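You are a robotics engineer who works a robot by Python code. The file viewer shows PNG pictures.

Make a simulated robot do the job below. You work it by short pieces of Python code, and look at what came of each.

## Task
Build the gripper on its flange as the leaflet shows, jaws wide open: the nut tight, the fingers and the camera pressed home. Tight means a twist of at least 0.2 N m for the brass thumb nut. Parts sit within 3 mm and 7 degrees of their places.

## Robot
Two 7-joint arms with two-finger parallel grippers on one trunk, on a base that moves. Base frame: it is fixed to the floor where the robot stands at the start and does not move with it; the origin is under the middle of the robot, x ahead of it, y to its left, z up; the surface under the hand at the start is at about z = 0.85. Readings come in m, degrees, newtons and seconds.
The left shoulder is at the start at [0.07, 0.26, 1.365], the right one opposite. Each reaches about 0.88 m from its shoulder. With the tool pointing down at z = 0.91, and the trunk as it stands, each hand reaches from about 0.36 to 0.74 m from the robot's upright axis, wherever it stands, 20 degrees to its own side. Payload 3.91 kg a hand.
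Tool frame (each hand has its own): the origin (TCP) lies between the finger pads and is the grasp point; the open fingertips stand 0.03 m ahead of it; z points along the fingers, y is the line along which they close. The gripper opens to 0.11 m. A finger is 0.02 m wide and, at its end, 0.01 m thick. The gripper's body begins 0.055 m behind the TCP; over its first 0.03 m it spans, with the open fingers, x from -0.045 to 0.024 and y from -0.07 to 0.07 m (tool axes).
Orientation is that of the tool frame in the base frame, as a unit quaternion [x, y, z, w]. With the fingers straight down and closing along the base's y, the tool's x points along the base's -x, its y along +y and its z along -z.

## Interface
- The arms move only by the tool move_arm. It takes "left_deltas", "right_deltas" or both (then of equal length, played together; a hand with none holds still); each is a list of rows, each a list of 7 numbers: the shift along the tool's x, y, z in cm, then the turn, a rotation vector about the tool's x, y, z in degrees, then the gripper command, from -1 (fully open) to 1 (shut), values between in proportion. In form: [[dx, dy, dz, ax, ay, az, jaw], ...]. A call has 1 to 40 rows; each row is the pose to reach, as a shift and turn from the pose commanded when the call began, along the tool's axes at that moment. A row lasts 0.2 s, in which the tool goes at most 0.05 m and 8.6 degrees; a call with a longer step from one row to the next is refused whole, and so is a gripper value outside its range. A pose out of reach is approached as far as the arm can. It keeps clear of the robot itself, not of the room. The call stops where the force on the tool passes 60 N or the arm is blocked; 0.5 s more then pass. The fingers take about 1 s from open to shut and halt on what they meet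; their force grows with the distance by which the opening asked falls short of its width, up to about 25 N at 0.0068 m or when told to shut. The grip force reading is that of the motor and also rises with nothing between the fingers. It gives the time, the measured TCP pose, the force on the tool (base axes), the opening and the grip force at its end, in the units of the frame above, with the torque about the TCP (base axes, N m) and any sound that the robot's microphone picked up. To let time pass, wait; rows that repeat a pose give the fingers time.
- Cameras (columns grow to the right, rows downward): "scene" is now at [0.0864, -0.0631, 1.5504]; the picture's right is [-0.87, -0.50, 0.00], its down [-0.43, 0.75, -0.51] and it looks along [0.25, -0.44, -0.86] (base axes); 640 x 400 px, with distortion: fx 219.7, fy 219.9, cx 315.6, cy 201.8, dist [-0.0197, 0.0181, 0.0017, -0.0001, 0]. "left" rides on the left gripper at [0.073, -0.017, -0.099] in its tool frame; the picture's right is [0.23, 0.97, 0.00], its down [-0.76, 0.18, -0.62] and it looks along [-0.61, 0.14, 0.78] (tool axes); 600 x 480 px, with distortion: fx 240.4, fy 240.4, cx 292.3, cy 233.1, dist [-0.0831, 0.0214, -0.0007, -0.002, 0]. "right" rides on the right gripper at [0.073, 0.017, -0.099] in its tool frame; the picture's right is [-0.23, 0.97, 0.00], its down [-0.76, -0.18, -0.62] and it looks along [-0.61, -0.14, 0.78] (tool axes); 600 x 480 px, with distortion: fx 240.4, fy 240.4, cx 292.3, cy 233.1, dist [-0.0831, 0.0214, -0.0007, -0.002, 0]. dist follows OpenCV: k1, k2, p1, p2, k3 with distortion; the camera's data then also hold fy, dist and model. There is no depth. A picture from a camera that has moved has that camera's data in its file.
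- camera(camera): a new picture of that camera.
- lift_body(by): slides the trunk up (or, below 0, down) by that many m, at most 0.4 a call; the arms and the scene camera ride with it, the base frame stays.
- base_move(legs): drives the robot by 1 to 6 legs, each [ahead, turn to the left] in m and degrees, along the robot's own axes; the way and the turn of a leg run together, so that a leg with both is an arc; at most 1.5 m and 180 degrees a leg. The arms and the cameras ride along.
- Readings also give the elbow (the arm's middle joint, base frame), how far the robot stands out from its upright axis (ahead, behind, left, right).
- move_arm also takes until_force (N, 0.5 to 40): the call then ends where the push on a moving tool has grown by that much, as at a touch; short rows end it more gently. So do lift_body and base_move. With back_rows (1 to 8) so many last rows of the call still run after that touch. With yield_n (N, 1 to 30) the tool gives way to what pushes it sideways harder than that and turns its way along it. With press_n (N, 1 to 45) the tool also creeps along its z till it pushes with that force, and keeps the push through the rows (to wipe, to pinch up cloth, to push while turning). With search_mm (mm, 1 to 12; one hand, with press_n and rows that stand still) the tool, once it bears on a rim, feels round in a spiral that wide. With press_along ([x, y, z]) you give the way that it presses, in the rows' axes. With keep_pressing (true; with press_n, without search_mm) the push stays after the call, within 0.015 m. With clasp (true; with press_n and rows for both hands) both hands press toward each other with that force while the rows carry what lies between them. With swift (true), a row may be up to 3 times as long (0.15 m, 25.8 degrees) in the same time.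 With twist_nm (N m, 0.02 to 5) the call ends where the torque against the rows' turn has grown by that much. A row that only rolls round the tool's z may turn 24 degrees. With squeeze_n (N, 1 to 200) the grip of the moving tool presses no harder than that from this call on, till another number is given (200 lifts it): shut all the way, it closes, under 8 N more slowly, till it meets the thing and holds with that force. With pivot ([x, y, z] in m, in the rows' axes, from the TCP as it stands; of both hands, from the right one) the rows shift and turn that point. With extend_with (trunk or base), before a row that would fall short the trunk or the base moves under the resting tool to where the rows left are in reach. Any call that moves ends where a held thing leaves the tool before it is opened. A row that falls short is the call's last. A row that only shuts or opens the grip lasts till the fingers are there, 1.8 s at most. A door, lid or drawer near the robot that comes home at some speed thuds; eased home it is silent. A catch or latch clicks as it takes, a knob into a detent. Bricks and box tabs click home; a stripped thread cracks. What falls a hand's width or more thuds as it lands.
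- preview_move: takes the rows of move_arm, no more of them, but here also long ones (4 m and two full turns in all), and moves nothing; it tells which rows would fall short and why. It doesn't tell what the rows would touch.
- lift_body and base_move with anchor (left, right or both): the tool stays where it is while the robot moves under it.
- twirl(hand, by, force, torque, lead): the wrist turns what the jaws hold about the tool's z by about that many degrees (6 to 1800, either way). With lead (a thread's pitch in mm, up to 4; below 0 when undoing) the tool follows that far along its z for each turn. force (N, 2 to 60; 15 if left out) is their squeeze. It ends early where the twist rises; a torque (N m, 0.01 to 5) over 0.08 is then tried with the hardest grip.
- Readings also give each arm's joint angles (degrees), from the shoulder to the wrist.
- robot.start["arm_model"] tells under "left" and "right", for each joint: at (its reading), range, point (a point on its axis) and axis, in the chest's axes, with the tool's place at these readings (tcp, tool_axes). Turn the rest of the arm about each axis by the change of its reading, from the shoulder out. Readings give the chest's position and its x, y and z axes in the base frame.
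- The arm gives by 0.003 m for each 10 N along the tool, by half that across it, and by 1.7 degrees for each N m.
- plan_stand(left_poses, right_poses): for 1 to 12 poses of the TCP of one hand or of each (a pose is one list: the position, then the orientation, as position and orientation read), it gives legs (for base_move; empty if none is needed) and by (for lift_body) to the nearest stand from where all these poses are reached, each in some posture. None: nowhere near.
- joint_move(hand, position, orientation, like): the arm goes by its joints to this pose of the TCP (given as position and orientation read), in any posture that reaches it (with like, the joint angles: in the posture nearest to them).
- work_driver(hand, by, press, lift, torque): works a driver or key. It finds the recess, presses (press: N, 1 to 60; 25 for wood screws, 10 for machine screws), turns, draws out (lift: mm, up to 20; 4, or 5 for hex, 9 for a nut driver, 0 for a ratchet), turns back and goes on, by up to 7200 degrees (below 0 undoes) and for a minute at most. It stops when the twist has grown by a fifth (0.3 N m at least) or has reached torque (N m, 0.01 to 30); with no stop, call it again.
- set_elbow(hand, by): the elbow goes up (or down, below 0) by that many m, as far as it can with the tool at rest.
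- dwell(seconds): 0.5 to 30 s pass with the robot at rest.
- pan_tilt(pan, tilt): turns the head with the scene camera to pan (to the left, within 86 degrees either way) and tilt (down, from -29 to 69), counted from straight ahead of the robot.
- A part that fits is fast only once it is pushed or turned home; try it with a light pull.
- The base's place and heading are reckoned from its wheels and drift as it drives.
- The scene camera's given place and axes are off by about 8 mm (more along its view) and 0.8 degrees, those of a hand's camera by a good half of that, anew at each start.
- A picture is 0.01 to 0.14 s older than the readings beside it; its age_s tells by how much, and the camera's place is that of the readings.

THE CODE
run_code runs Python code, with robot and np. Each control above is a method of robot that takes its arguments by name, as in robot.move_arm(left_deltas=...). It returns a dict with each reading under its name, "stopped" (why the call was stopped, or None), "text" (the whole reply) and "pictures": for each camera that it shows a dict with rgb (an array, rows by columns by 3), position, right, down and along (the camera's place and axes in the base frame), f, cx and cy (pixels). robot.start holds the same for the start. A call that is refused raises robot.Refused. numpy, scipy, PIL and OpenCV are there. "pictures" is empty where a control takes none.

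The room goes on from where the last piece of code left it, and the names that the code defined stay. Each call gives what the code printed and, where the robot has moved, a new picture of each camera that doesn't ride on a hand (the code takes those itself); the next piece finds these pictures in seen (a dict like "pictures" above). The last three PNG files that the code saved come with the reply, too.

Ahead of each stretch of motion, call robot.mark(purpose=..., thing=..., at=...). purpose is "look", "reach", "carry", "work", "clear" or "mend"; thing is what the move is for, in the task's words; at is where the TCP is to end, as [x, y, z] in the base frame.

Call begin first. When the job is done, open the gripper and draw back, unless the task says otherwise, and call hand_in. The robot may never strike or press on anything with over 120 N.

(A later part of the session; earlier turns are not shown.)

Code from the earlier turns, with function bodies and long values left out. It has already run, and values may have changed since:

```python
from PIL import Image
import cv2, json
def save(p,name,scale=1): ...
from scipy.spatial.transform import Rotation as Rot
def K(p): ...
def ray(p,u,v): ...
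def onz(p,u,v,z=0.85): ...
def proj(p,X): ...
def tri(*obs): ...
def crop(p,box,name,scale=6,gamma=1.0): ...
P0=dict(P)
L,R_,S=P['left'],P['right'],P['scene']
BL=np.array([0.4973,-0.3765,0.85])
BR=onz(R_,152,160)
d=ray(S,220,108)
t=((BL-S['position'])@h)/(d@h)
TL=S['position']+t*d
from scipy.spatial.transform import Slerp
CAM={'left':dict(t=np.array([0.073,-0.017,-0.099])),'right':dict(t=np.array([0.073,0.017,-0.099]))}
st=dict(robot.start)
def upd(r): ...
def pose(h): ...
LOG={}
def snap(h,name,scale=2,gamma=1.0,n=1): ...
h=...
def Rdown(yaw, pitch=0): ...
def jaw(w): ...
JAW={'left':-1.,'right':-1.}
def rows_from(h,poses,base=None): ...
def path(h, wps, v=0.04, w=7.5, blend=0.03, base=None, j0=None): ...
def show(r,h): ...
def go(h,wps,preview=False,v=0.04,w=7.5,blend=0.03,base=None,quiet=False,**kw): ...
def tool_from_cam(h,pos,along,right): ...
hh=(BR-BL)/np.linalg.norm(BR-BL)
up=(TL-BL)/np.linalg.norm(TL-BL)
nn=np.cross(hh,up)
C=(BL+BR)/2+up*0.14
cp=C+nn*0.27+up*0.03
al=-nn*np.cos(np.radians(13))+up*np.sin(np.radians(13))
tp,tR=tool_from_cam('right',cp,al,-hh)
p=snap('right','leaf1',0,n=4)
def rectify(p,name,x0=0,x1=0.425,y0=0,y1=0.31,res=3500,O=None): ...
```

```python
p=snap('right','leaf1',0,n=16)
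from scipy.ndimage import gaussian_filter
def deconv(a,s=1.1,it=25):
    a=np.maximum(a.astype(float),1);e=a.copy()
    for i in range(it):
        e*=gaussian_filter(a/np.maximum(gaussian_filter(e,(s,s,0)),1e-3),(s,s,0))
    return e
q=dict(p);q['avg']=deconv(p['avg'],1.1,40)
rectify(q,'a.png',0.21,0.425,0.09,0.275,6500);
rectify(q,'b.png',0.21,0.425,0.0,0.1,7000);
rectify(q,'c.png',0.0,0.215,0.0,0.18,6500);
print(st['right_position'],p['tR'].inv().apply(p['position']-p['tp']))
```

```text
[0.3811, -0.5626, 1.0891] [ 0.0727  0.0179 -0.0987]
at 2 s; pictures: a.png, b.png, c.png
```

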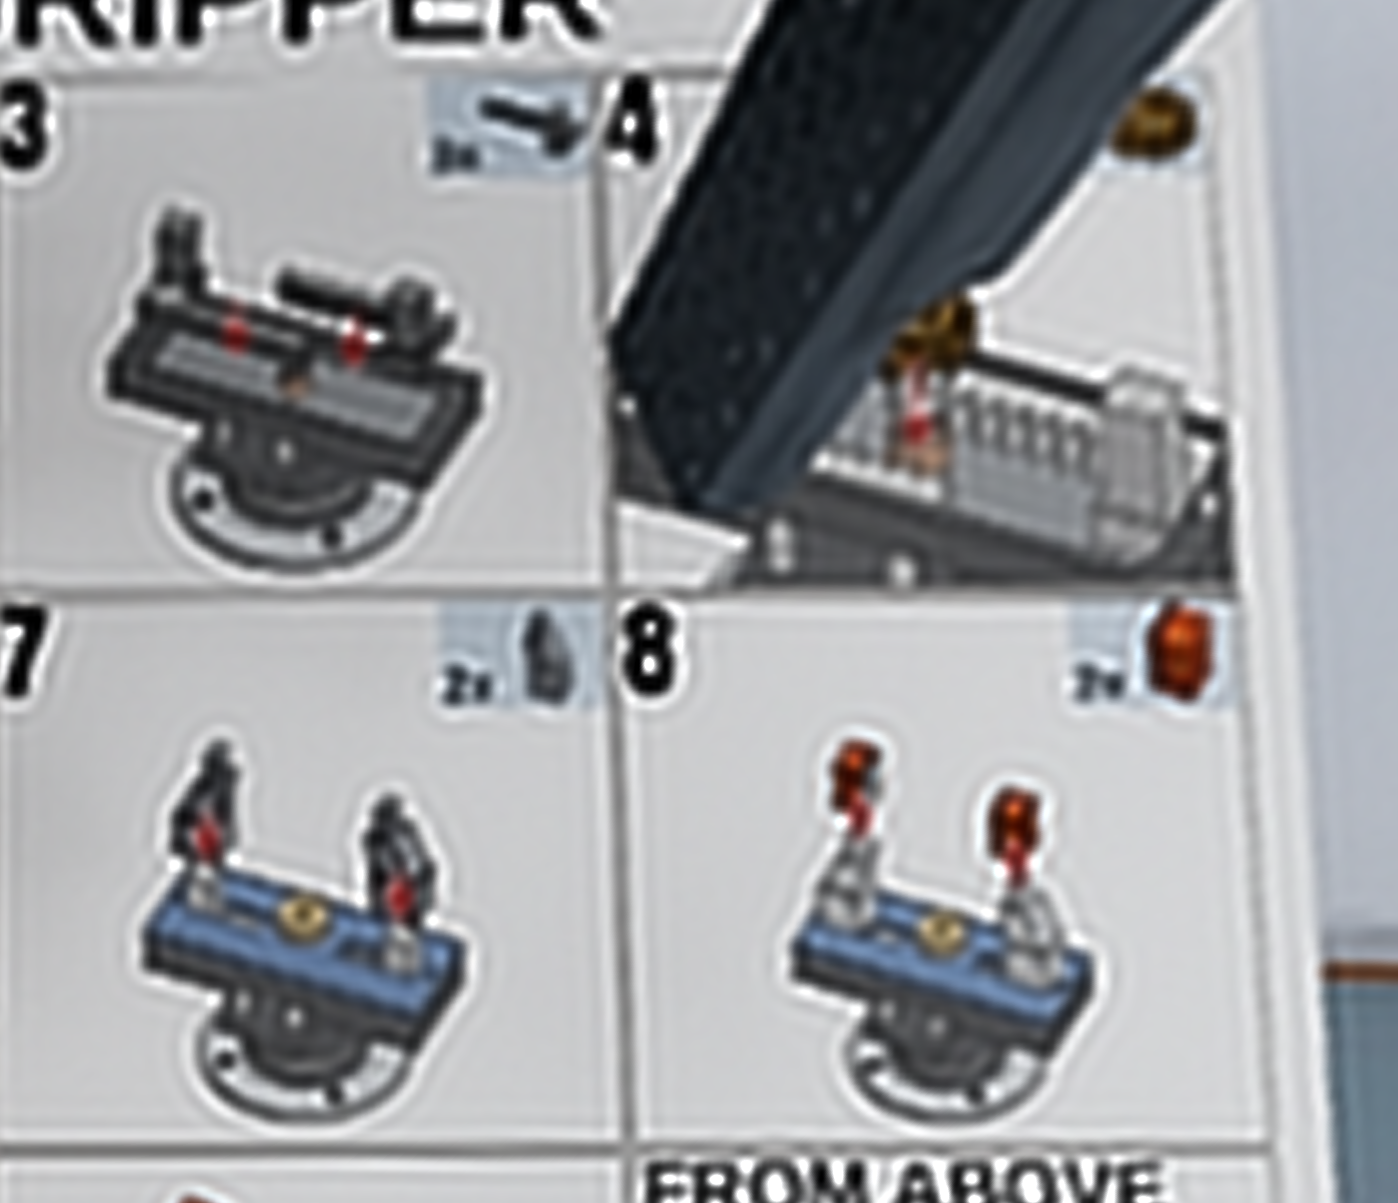

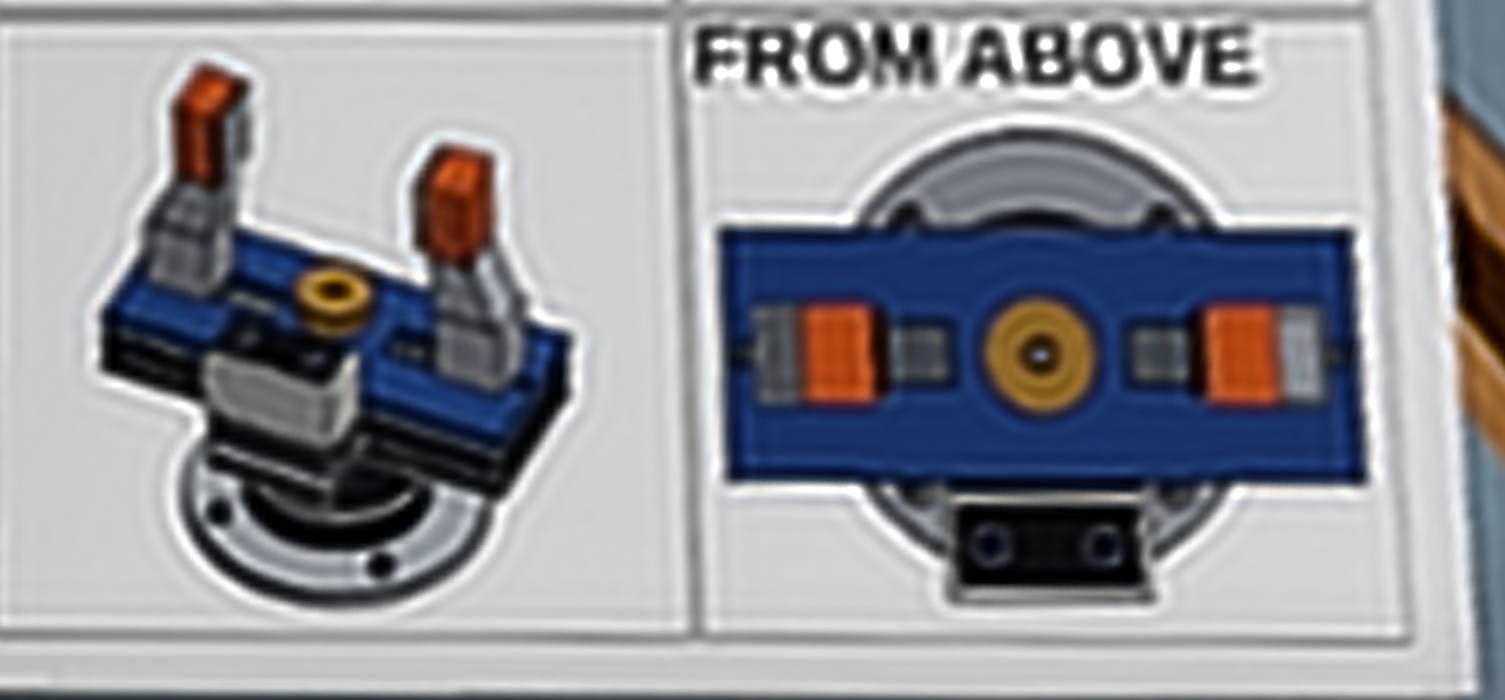

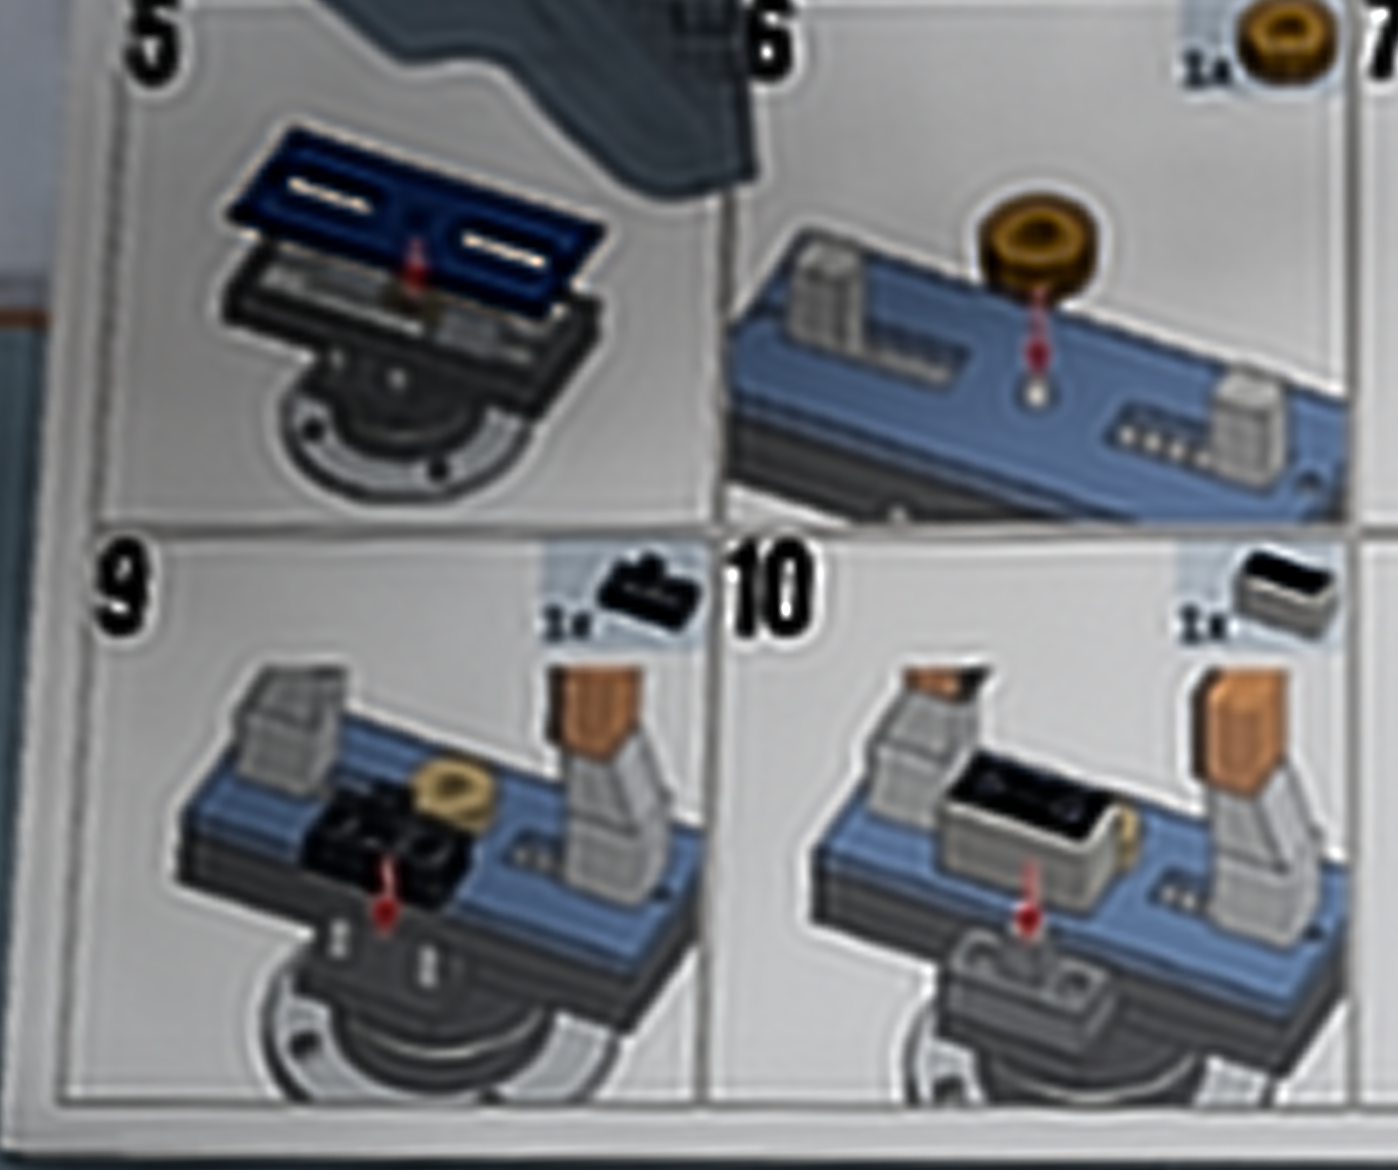

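```python
for nm,(u,v) in dict(a=(83,2),b=(166,1)).items(): print(nm,onz(L,u,v,0.86))
print(onz(R_,188,0),onz(R_,430,0))
print('brass',tri((S,224,196),(LOG['leaf1'],554,74)))
crop(LOG['leaf1'],(520,45,590,105),'a.png',10,0.7)
tp=np.array([0.205,-0.63,1.08]);tR=Rdown(72)
go('right',[(tp,tR,jaw(0.06))],preview=True)
go('right',[(tp,tR,jaw(0.06)),((0.208,-0.616,0.885),tR,jaw(0.04))],preview=True)
```

```text
a [ 0.2508 -0.3631  0.86  ]
b [ 0.223  -0.2433  0.86  ]
[ 0.1603 -0.5897  0.85  ] [ 0.2404 -0.2385  0.85  ]
brass (array([ 0.6018, -0.2679,  0.8535]), [array([-0.1, -0.1]), array([ 0.4, -0.6])])
14 every row is in reach
19 every row is in reach
at 2 s; pictures: scene, a.png
```

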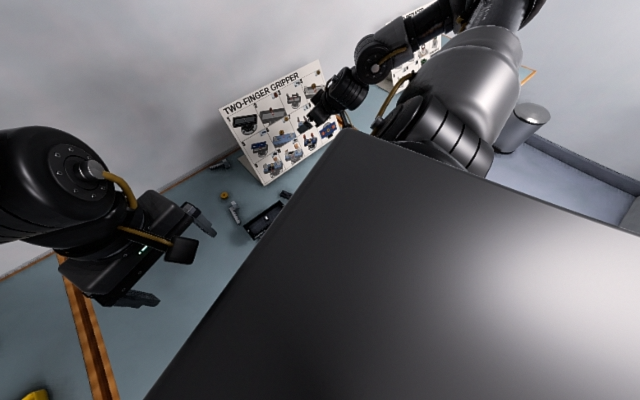

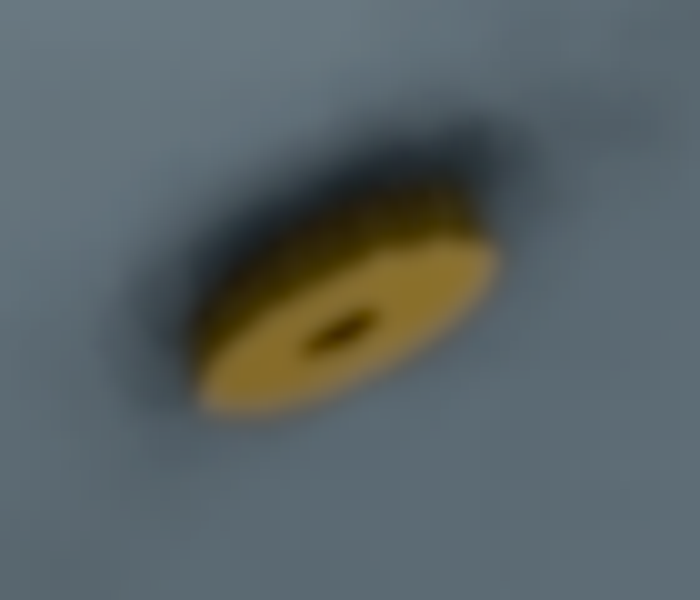

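```python
robot.mark(purpose='reach',thing='bush',at=[0.208,-0.616,0.885])
go('right',[(tp,tR,jaw(0.07))])
p=snap('right','ov1',2,0.8,n=4)
print(p['tR'].inv().apply(p['position']-p['tp']))
```

```text
stopped: None | t 5.4
  position [0.2051, -0.6299, 1.0802];  orientation [-0.586, 0.81, 0.002, -0.001];  contact_force [-0.5, -0.5, 0.2];  ft_torque [-0.01, 0.01, -0.03];  gripper_width 0.0706;  finger_force 0.0;  joint angles [7.6, 120.6, -58.5, 119.1, -34.5, 7.1, 32.3];
  > right joints allow a turn about the tool's z of: [140.0, -210.0]
[ 0.0724  0.0175 -0.0979]
at 5 s; pictures: scene, ov1.png
```

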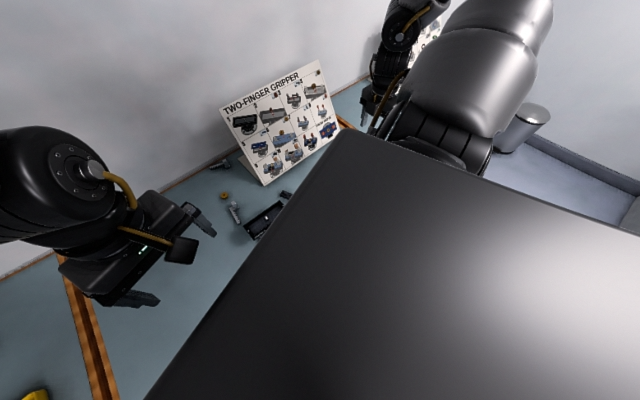

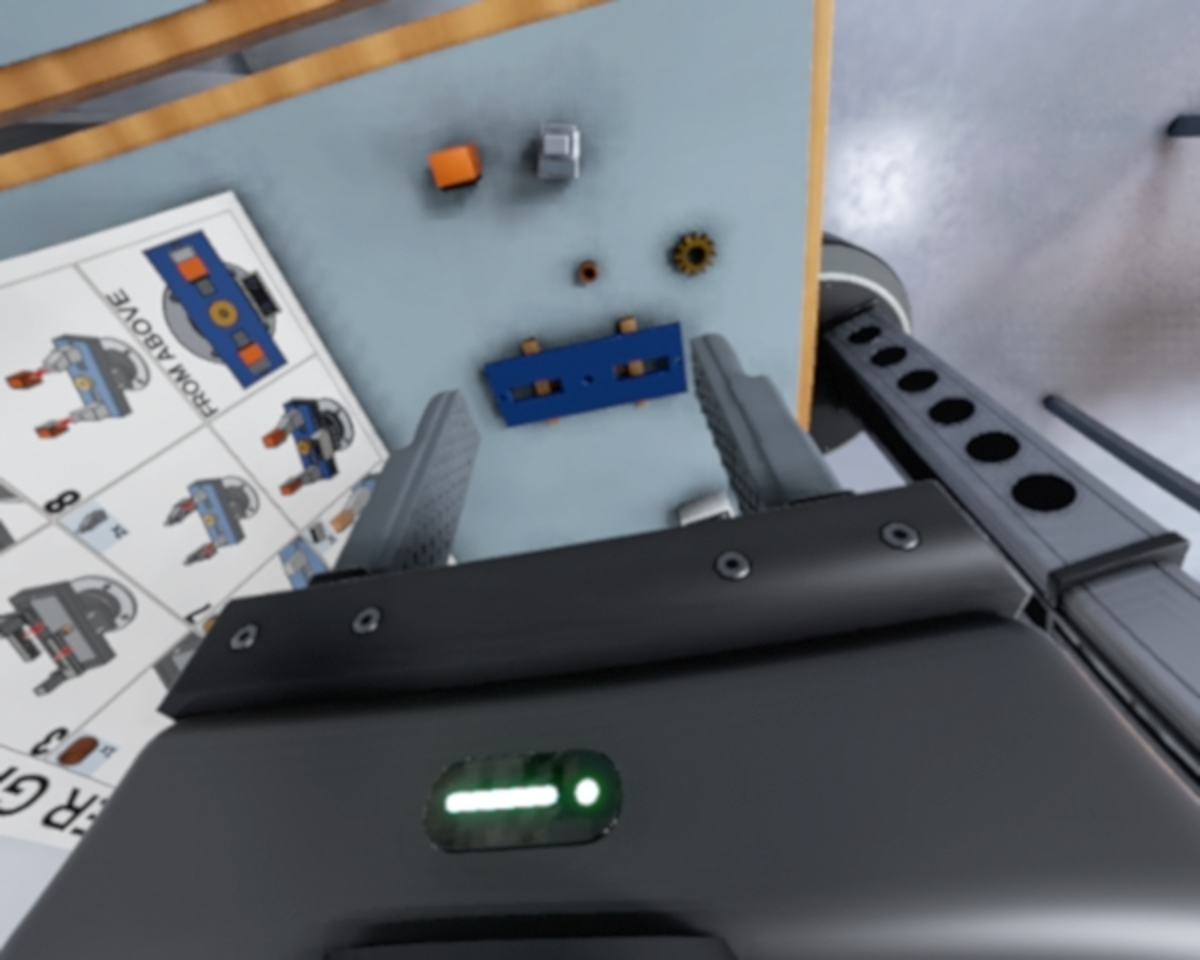

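```python
O=LOG['ov1'];A0=LOG['start_right']
def zoom(p,c,half,name,scale=None,gamma=0.8,sharp=True,marks=None,lines=None,hy=None,step=10):
    a=p.get('avg',p['rgb']).astype(float)
    if sharp:
        key='dec'
        if key not in p: p[key]=deconv(a,1.0 if p['cam']=='right' else 0.6,8)
        a=p[key]
    hy=hy or half
    scale=scale or int(500/half)
    u0,v0=int(round(c[0]))-half,int(round(c[1]))-hy
    W,H=2*half*scale,2*hy*scale
    M=np.array([[1/scale,0,u0],[0,1/scale,v0]])
    im=cv2.warpAffine(a.astype(np.float32),M,(W,H),flags=cv2.INTER_CUBIC|cv2.WARP_INVERSE_MAP)
    im=np.ascontiguousarray((np.clip(im/255,0,1)**gamma*255).astype(np.uint8))
    for u in range((u0//step+1)*step,u0+2*half,step):
        cv2.line(im,((u-u0)*scale,0),((u-u0)*scale,10),(255,255,0),1);cv2.putText(im,str(u),((u-u0)*scale-14,24),0,0.45,(255,255,0),1)
    for v in range((v0//step+1)*step,v0+2*hy,step):
        cv2.line(im,(0,(v-v0)*scale),(10,(v-v0)*scale),(255,255,0),1);cv2.putText(im,str(v),(12,(v-v0)*scale+5),0,0.45,(255,255,0),1)
    f=lambda m:(int(round((m[0]-u0)*scale)),int(round((m[1]-v0)*scale)))
    for m in (marks if marks is not None else []): cv2.drawMarker(im,f(m),(0,255,0),cv2.MARKER_CROSS,10,1)
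    for l in (lines or []):
        for a_,b_ in zip(l[:-1],l[1:]): cv2.line(im,f(a_),f(b_),(0,255,0),1,cv2.LINE_AA)
    if name: Image.fromarray(im).save(name)
    print('zoom',name,'origin',u0,v0,'scale',scale)
    return im
zoom(O,(290,135),90,'a.png',7);
zoom(A0,(185,60),90,'b.png',7,hy=60);
```

```text
zoom a.png origin 200 45 scale 7
zoom b.png origin 95 0 scale 7
at 5 s; pictures: a.png, b.png
```

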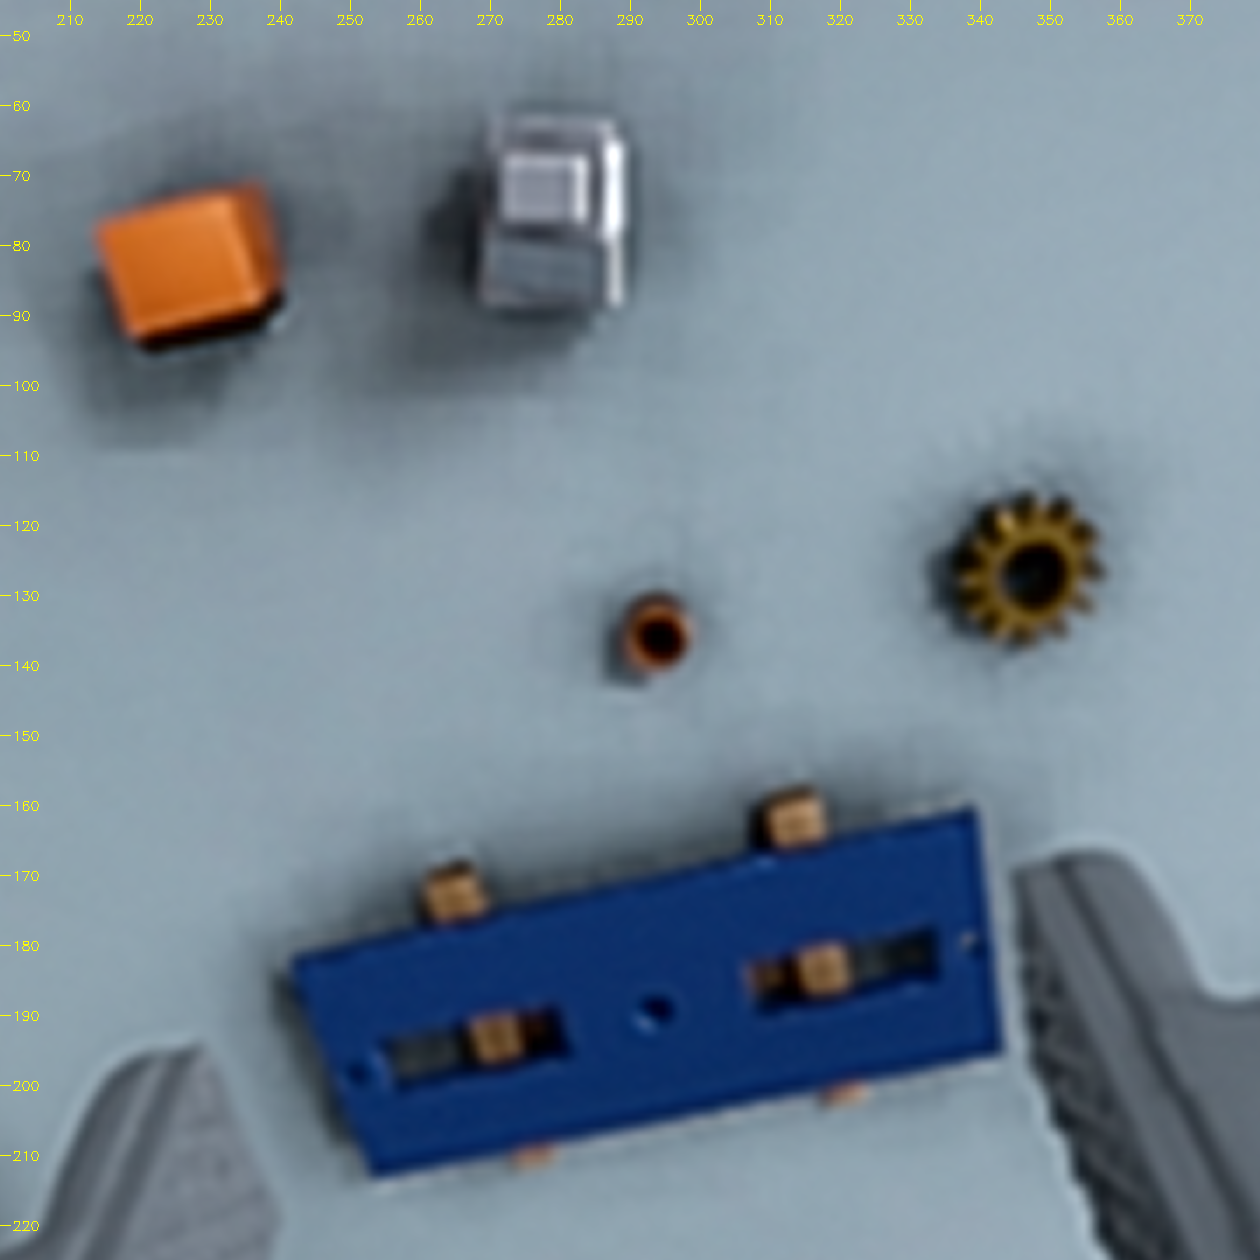

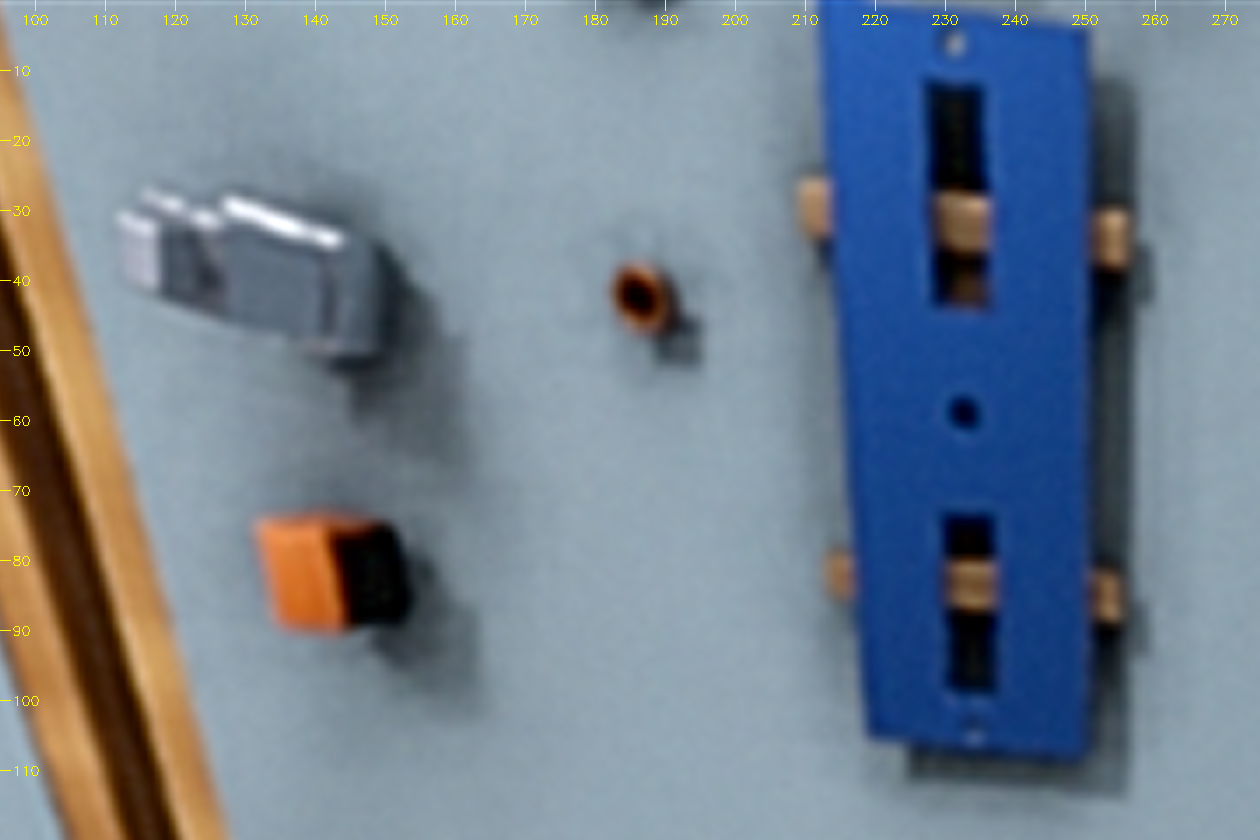

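```python
from scipy.optimize import least_squares
OBS={}
def ob(name,**views): OBS.setdefault(name,{}).update(views)
ob('bush',start_right=(185.8,42.2),ov1=(294.2,136.2))
ob('pl_c',start_right=(232.6,58.8),ov1=(293.5,189.7))
ob('pl_h1',start_right=(231.4,6.2),ov1=(338.5,179.7))
ob('pl_h2',start_right=(234.2,104.0),ov1=(251.5,198.3))
ob('pl_k1',start_right=(218.7,105.7),ov1=(241.8,181.8))
ob('pl_k2',start_right=(249.8,108.3),ov1=(253.0,213.3))
ob('pl_k3',start_right=(250.4,4.6),ov1=(343.2,195.2))
ob('pad_k1',start_right=(131.5,74.5),ov1=(233.0,72.2))
ob('pad_k2',start_right=(134.5,89.5),ov1=(213.6,77.8))
ob('fin_top',start_right=(115.0,36.0),ov1=(277.4,72.0))
for k,o in OBS.items():
    print(k,*tri(*[(LOG[v],*uv) for v,uv in o.items()]))
zoom(LOG['leaf1'],(100,25),30,'a.png',12);
zoom(O,(120,110),30,'b.png',12);
zoom(A0,(160,170),30,'c.png',12);
```

```text
bush [ 0.2093 -0.6122  0.8659] [array([0. , 1.2]), array([ 1.2, -0.2])]
pl_c [ 0.2485 -0.5491  0.87  ] [array([-0.1,  1.4]), array([ 1.4, -0.2])]
pl_h1 [ 0.1868 -0.5277  0.8664] [array([0.1, 1.5]), array([ 1.2, -0.2])]
pl_h2 [ 0.3102 -0.5699  0.8694] [array([-0. ,  0.2]), array([ 0.3, -0.1])]
pl_k1 [ 0.3064 -0.5978  0.8672] [array([-0.1,  0.3]), array([ 0.3, -0.1])]
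pl_k2 [ 0.3242 -0.5466  0.8683] [array([-0.1,  0.7]), array([ 0.8, -0.1])]
pl_k3 [ 0.1916 -0.5006  0.8655] [array([0. , 1.5]), array([ 1.2, -0.2])]
pad_k1 [ 0.2261 -0.7075  0.8889] [array([-0. ,  0.4]), array([ 0.5, -0.1])]
pad_k2 [ 0.2459 -0.7144  0.8907] [array([-0.1,  0.3]), array([ 0.5, -0. ])]
fin_top [ 0.1841 -0.6842  0.9206] [array([0.2, 1.3]), array([ 1.6, -0.3])]
zoom a.png origin 70 -5 scale 12
zoom b.png origin 90 80 scale 12
zoom c.png origin 130 140 scale 12
at 5 s; pictures: a.png, b.png, c.png
```

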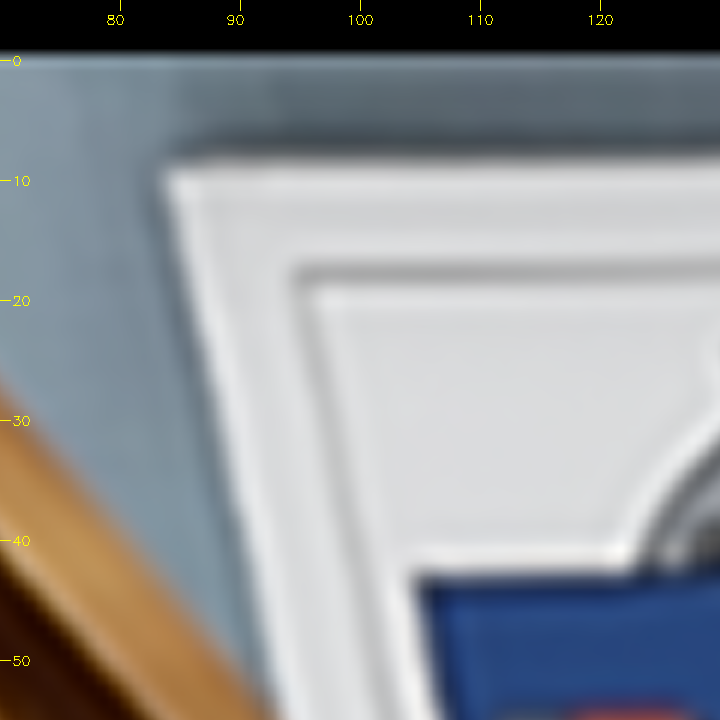

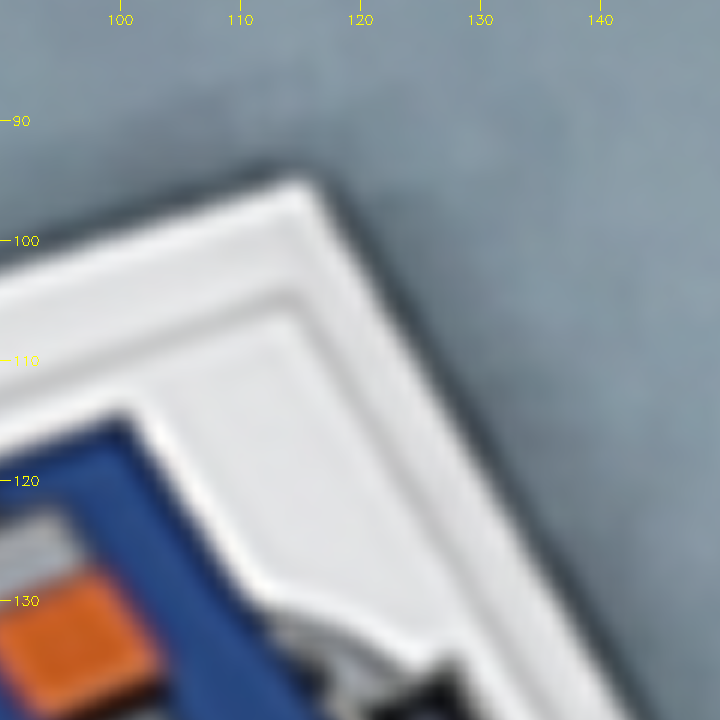

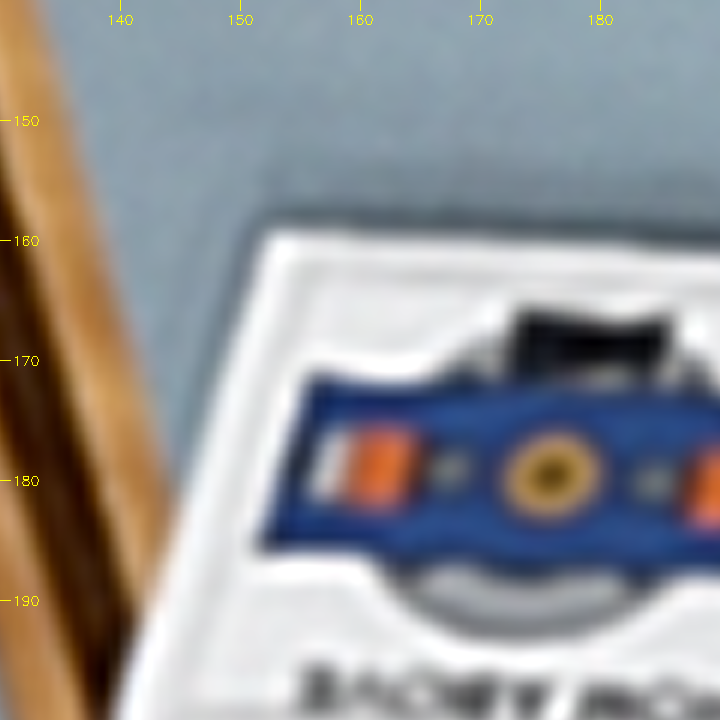

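```python
go('right',[((0.209,-0.612,0.925),Rdown(72),jaw(0.034))])
p=snap('right','bush1',2,0.8,n=4)
print(p['tR'].inv().apply(p['position']-p['tp']))
zoom(p,(290,170),90,'a.png',6);
```

```text
stopped: None | t 7.4
  position [0.2096, -0.6118, 0.9248];  orientation [-0.588, 0.809, 0.001, -0.001];  contact_force [0.8, -0.5, 0.4];  ft_torque [0.01, 0.01, 0.01];  gripper_width 0.0335;  finger_force 0.0;  joint angles [2.2, 97.6, -59.1, 108.4, -33.2, -7.8, 27.8];
  > right joints allow a turn about the tool's z of: [140.0, -200.0]
[ 0.0717  0.0193 -0.0981]
zoom a.png origin 200 80 scale 6
at 7 s; pictures: scene, bush1.png, a.png
```

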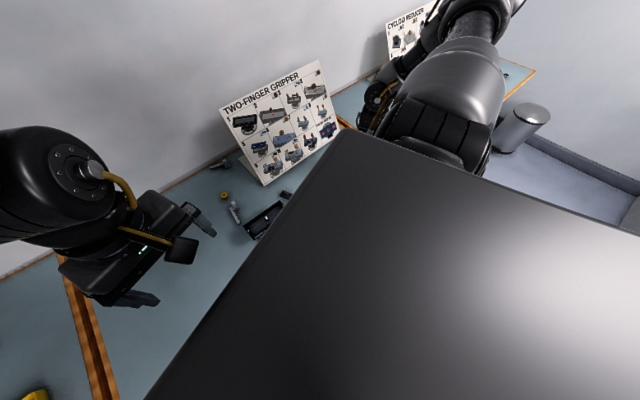

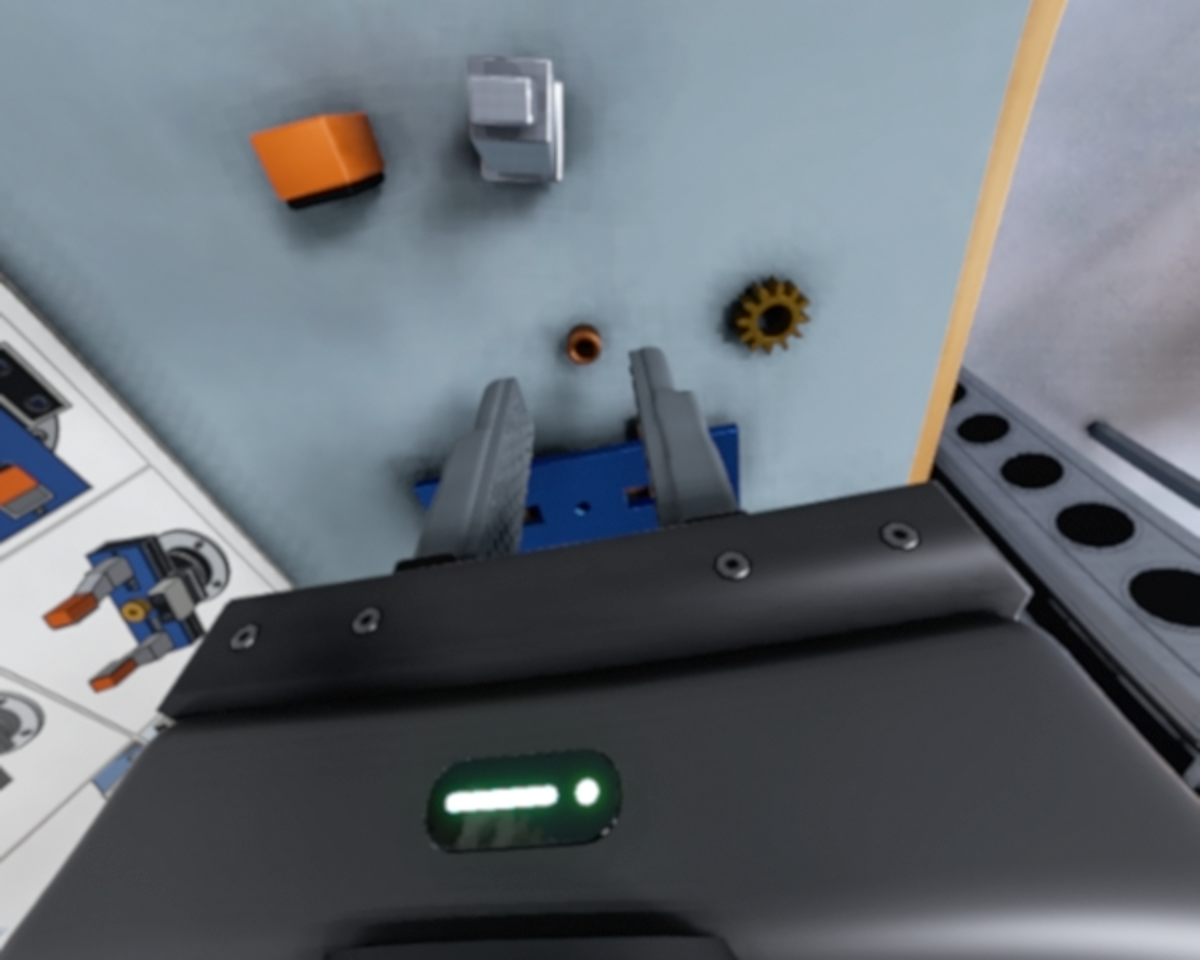

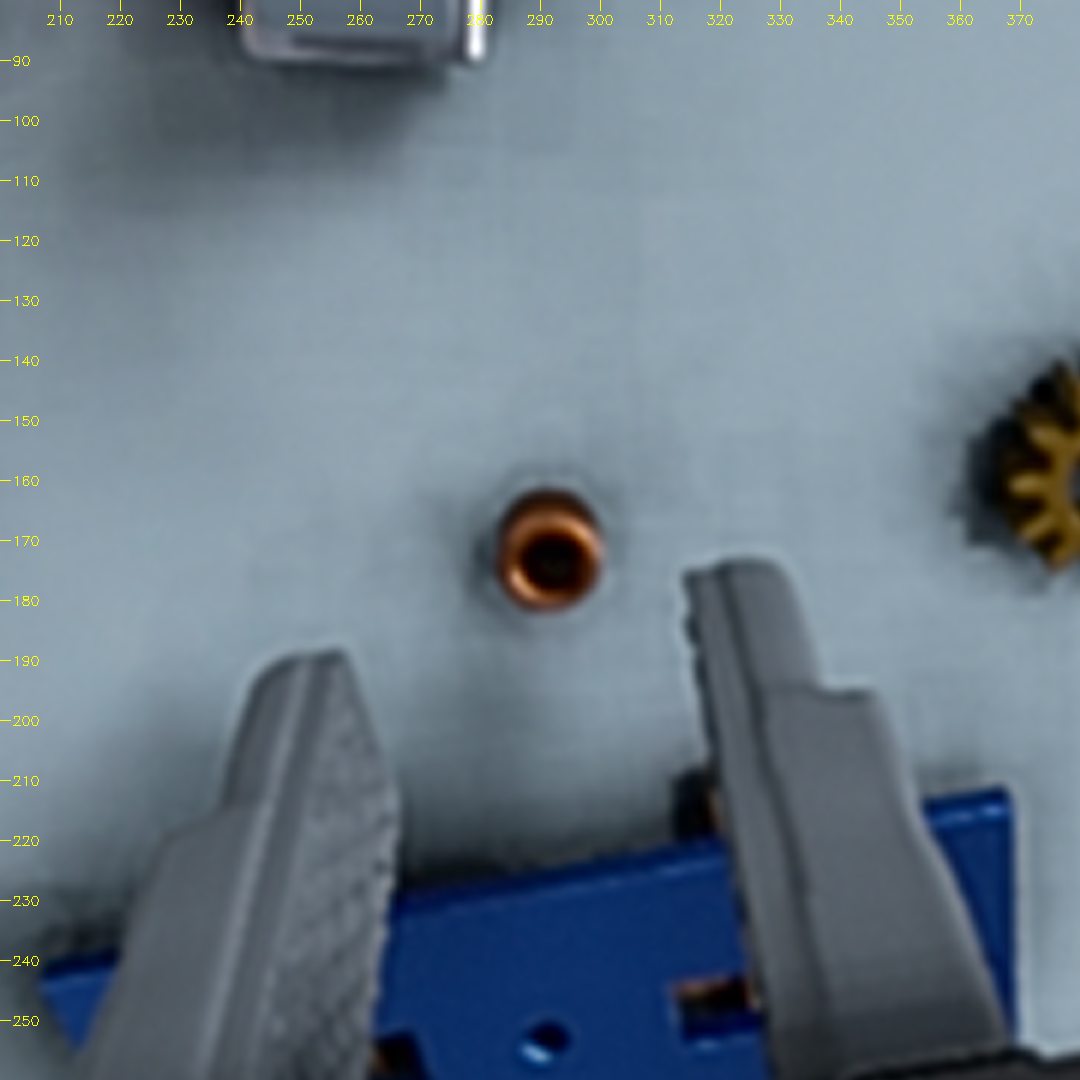

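```python
def planeimg(p,O_,e1,e2,x0,x1,y0,y1,res):
    xs=np.arange(x0,x1,1/res);ys=np.arange(y1,y0,-1/res)
    X=O_[None,None]+xs[None,:,None]*e1+ys[:,None,None]*e2
    uv=proj(p,X.reshape(-1,3)).reshape(len(ys),len(xs),2).astype(np.float32)
    a=p.get('avg',p['rgb']).astype(np.float32)
    return cv2.remap(a,uv[...,0],uv[...,1],cv2.INTER_CUBIC),uv
def free_mask(p,uv):
    u,v=uv[...,0],uv[...,1]
    ok=(u>3)&(u<596)&(v>3)
    if p['cam']=='right':
        ok&=(v<292-(u-115)*0.165-6)|((u<75)&(v<360))
    else:
        ok&=(v<245+(u-90)*0.14-6)|((u<30)&(v<270))
    return ok
res=1500
ims={v:planeimg(LOG[v],BL,hh,up,0,0.425,0,0.3,res) for v in['leaf1','start_right','ov1','bush1','start_left']}
Image.fromarray(np.clip(np.vstack([np.hstack([ims['leaf1'][0],ims['start_right'][0]]),np.hstack([ims['ov1'][0],ims['bush1'][0]])]),0,255).astype(np.uint8)).save('a.png')
def g(a): return cv2.cvtColor(a,cv2.COLOR_RGB2GRAY)
ref=ims['leaf1'][0];cnt={}
hw=24;sr=22
pts=cv2.goodFeaturesToTrack(g(ref),150,0.02,28)[:,0].astype(int)
for k in [k for k in OBS if k.startswith('lf')]: del OBS[k]
for i,(x,y) in enumerate(pts):
    if x<hw+sr or y<hw+sr or x>=ref.shape[1]-hw-sr or y>=ref.shape[0]-hw-sr: continue
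    o={}
    for v in ['start_right','ov1','bush1','start_left']:
        im,uv=ims[v]
        T=cv2.GaussianBlur(ref,(0,0),{'start_right':2.5,'ov1':1,'bush1':0.5,'start_left':2.5}[v])[y-hw:y+hw+1,x-hw:x+hw+1]
        m=cv2.matchTemplate(im[y-hw-sr:y+hw+sr+1,x-hw-sr:x+hw+sr+1],T,cv2.TM_CCOEFF_NORMED)
        _,mx,_,(a,b)=cv2.minMaxLoc(m)
        if mx<0.93 or min(a,b)==0 or max(a,b)==2*sr: continue
        da=(m[b,a-1]-m[b,a+1])/(2*(m[b,a-1]-2*m[b,a]+m[b,a+1]));db=(m[b-1,a]-m[b+1,a])/(2*(m[b-1,a]-2*m[b,a]+m[b+1,a]))
        xx,yy=x+a+da-sr,y+b+db-sr
        if not free_mask(LOG[v],uv[int(yy)-hw:int(yy)+hw,int(xx)-hw:int(xx)+hw]).all(): continue
        o[v]=tuple(proj(LOG[v],BL+xx/res*hh+(0.3-yy/res)*up)[0]);cnt[v]=cnt.get(v,0)+1
    if o:
        o['leaf1']=tuple(ims['leaf1'][1][y,x]);OBS['lf%d'%i]=o
print(cnt)
B=LOG['bush1']
zoom(B,(205,65),90,'b.png',7,hy=50);zoom(B,(387,158),30,'c.png',14);
```

```text
{'start_right': 58, 'start_left': 19, 'ov1': 28, 'bush1': 3}
zoom b.png origin 115 15 scale 7
zoom c.png origin 357 128 scale 14
at 7 s; pictures: a.png, b.png, c.png
```

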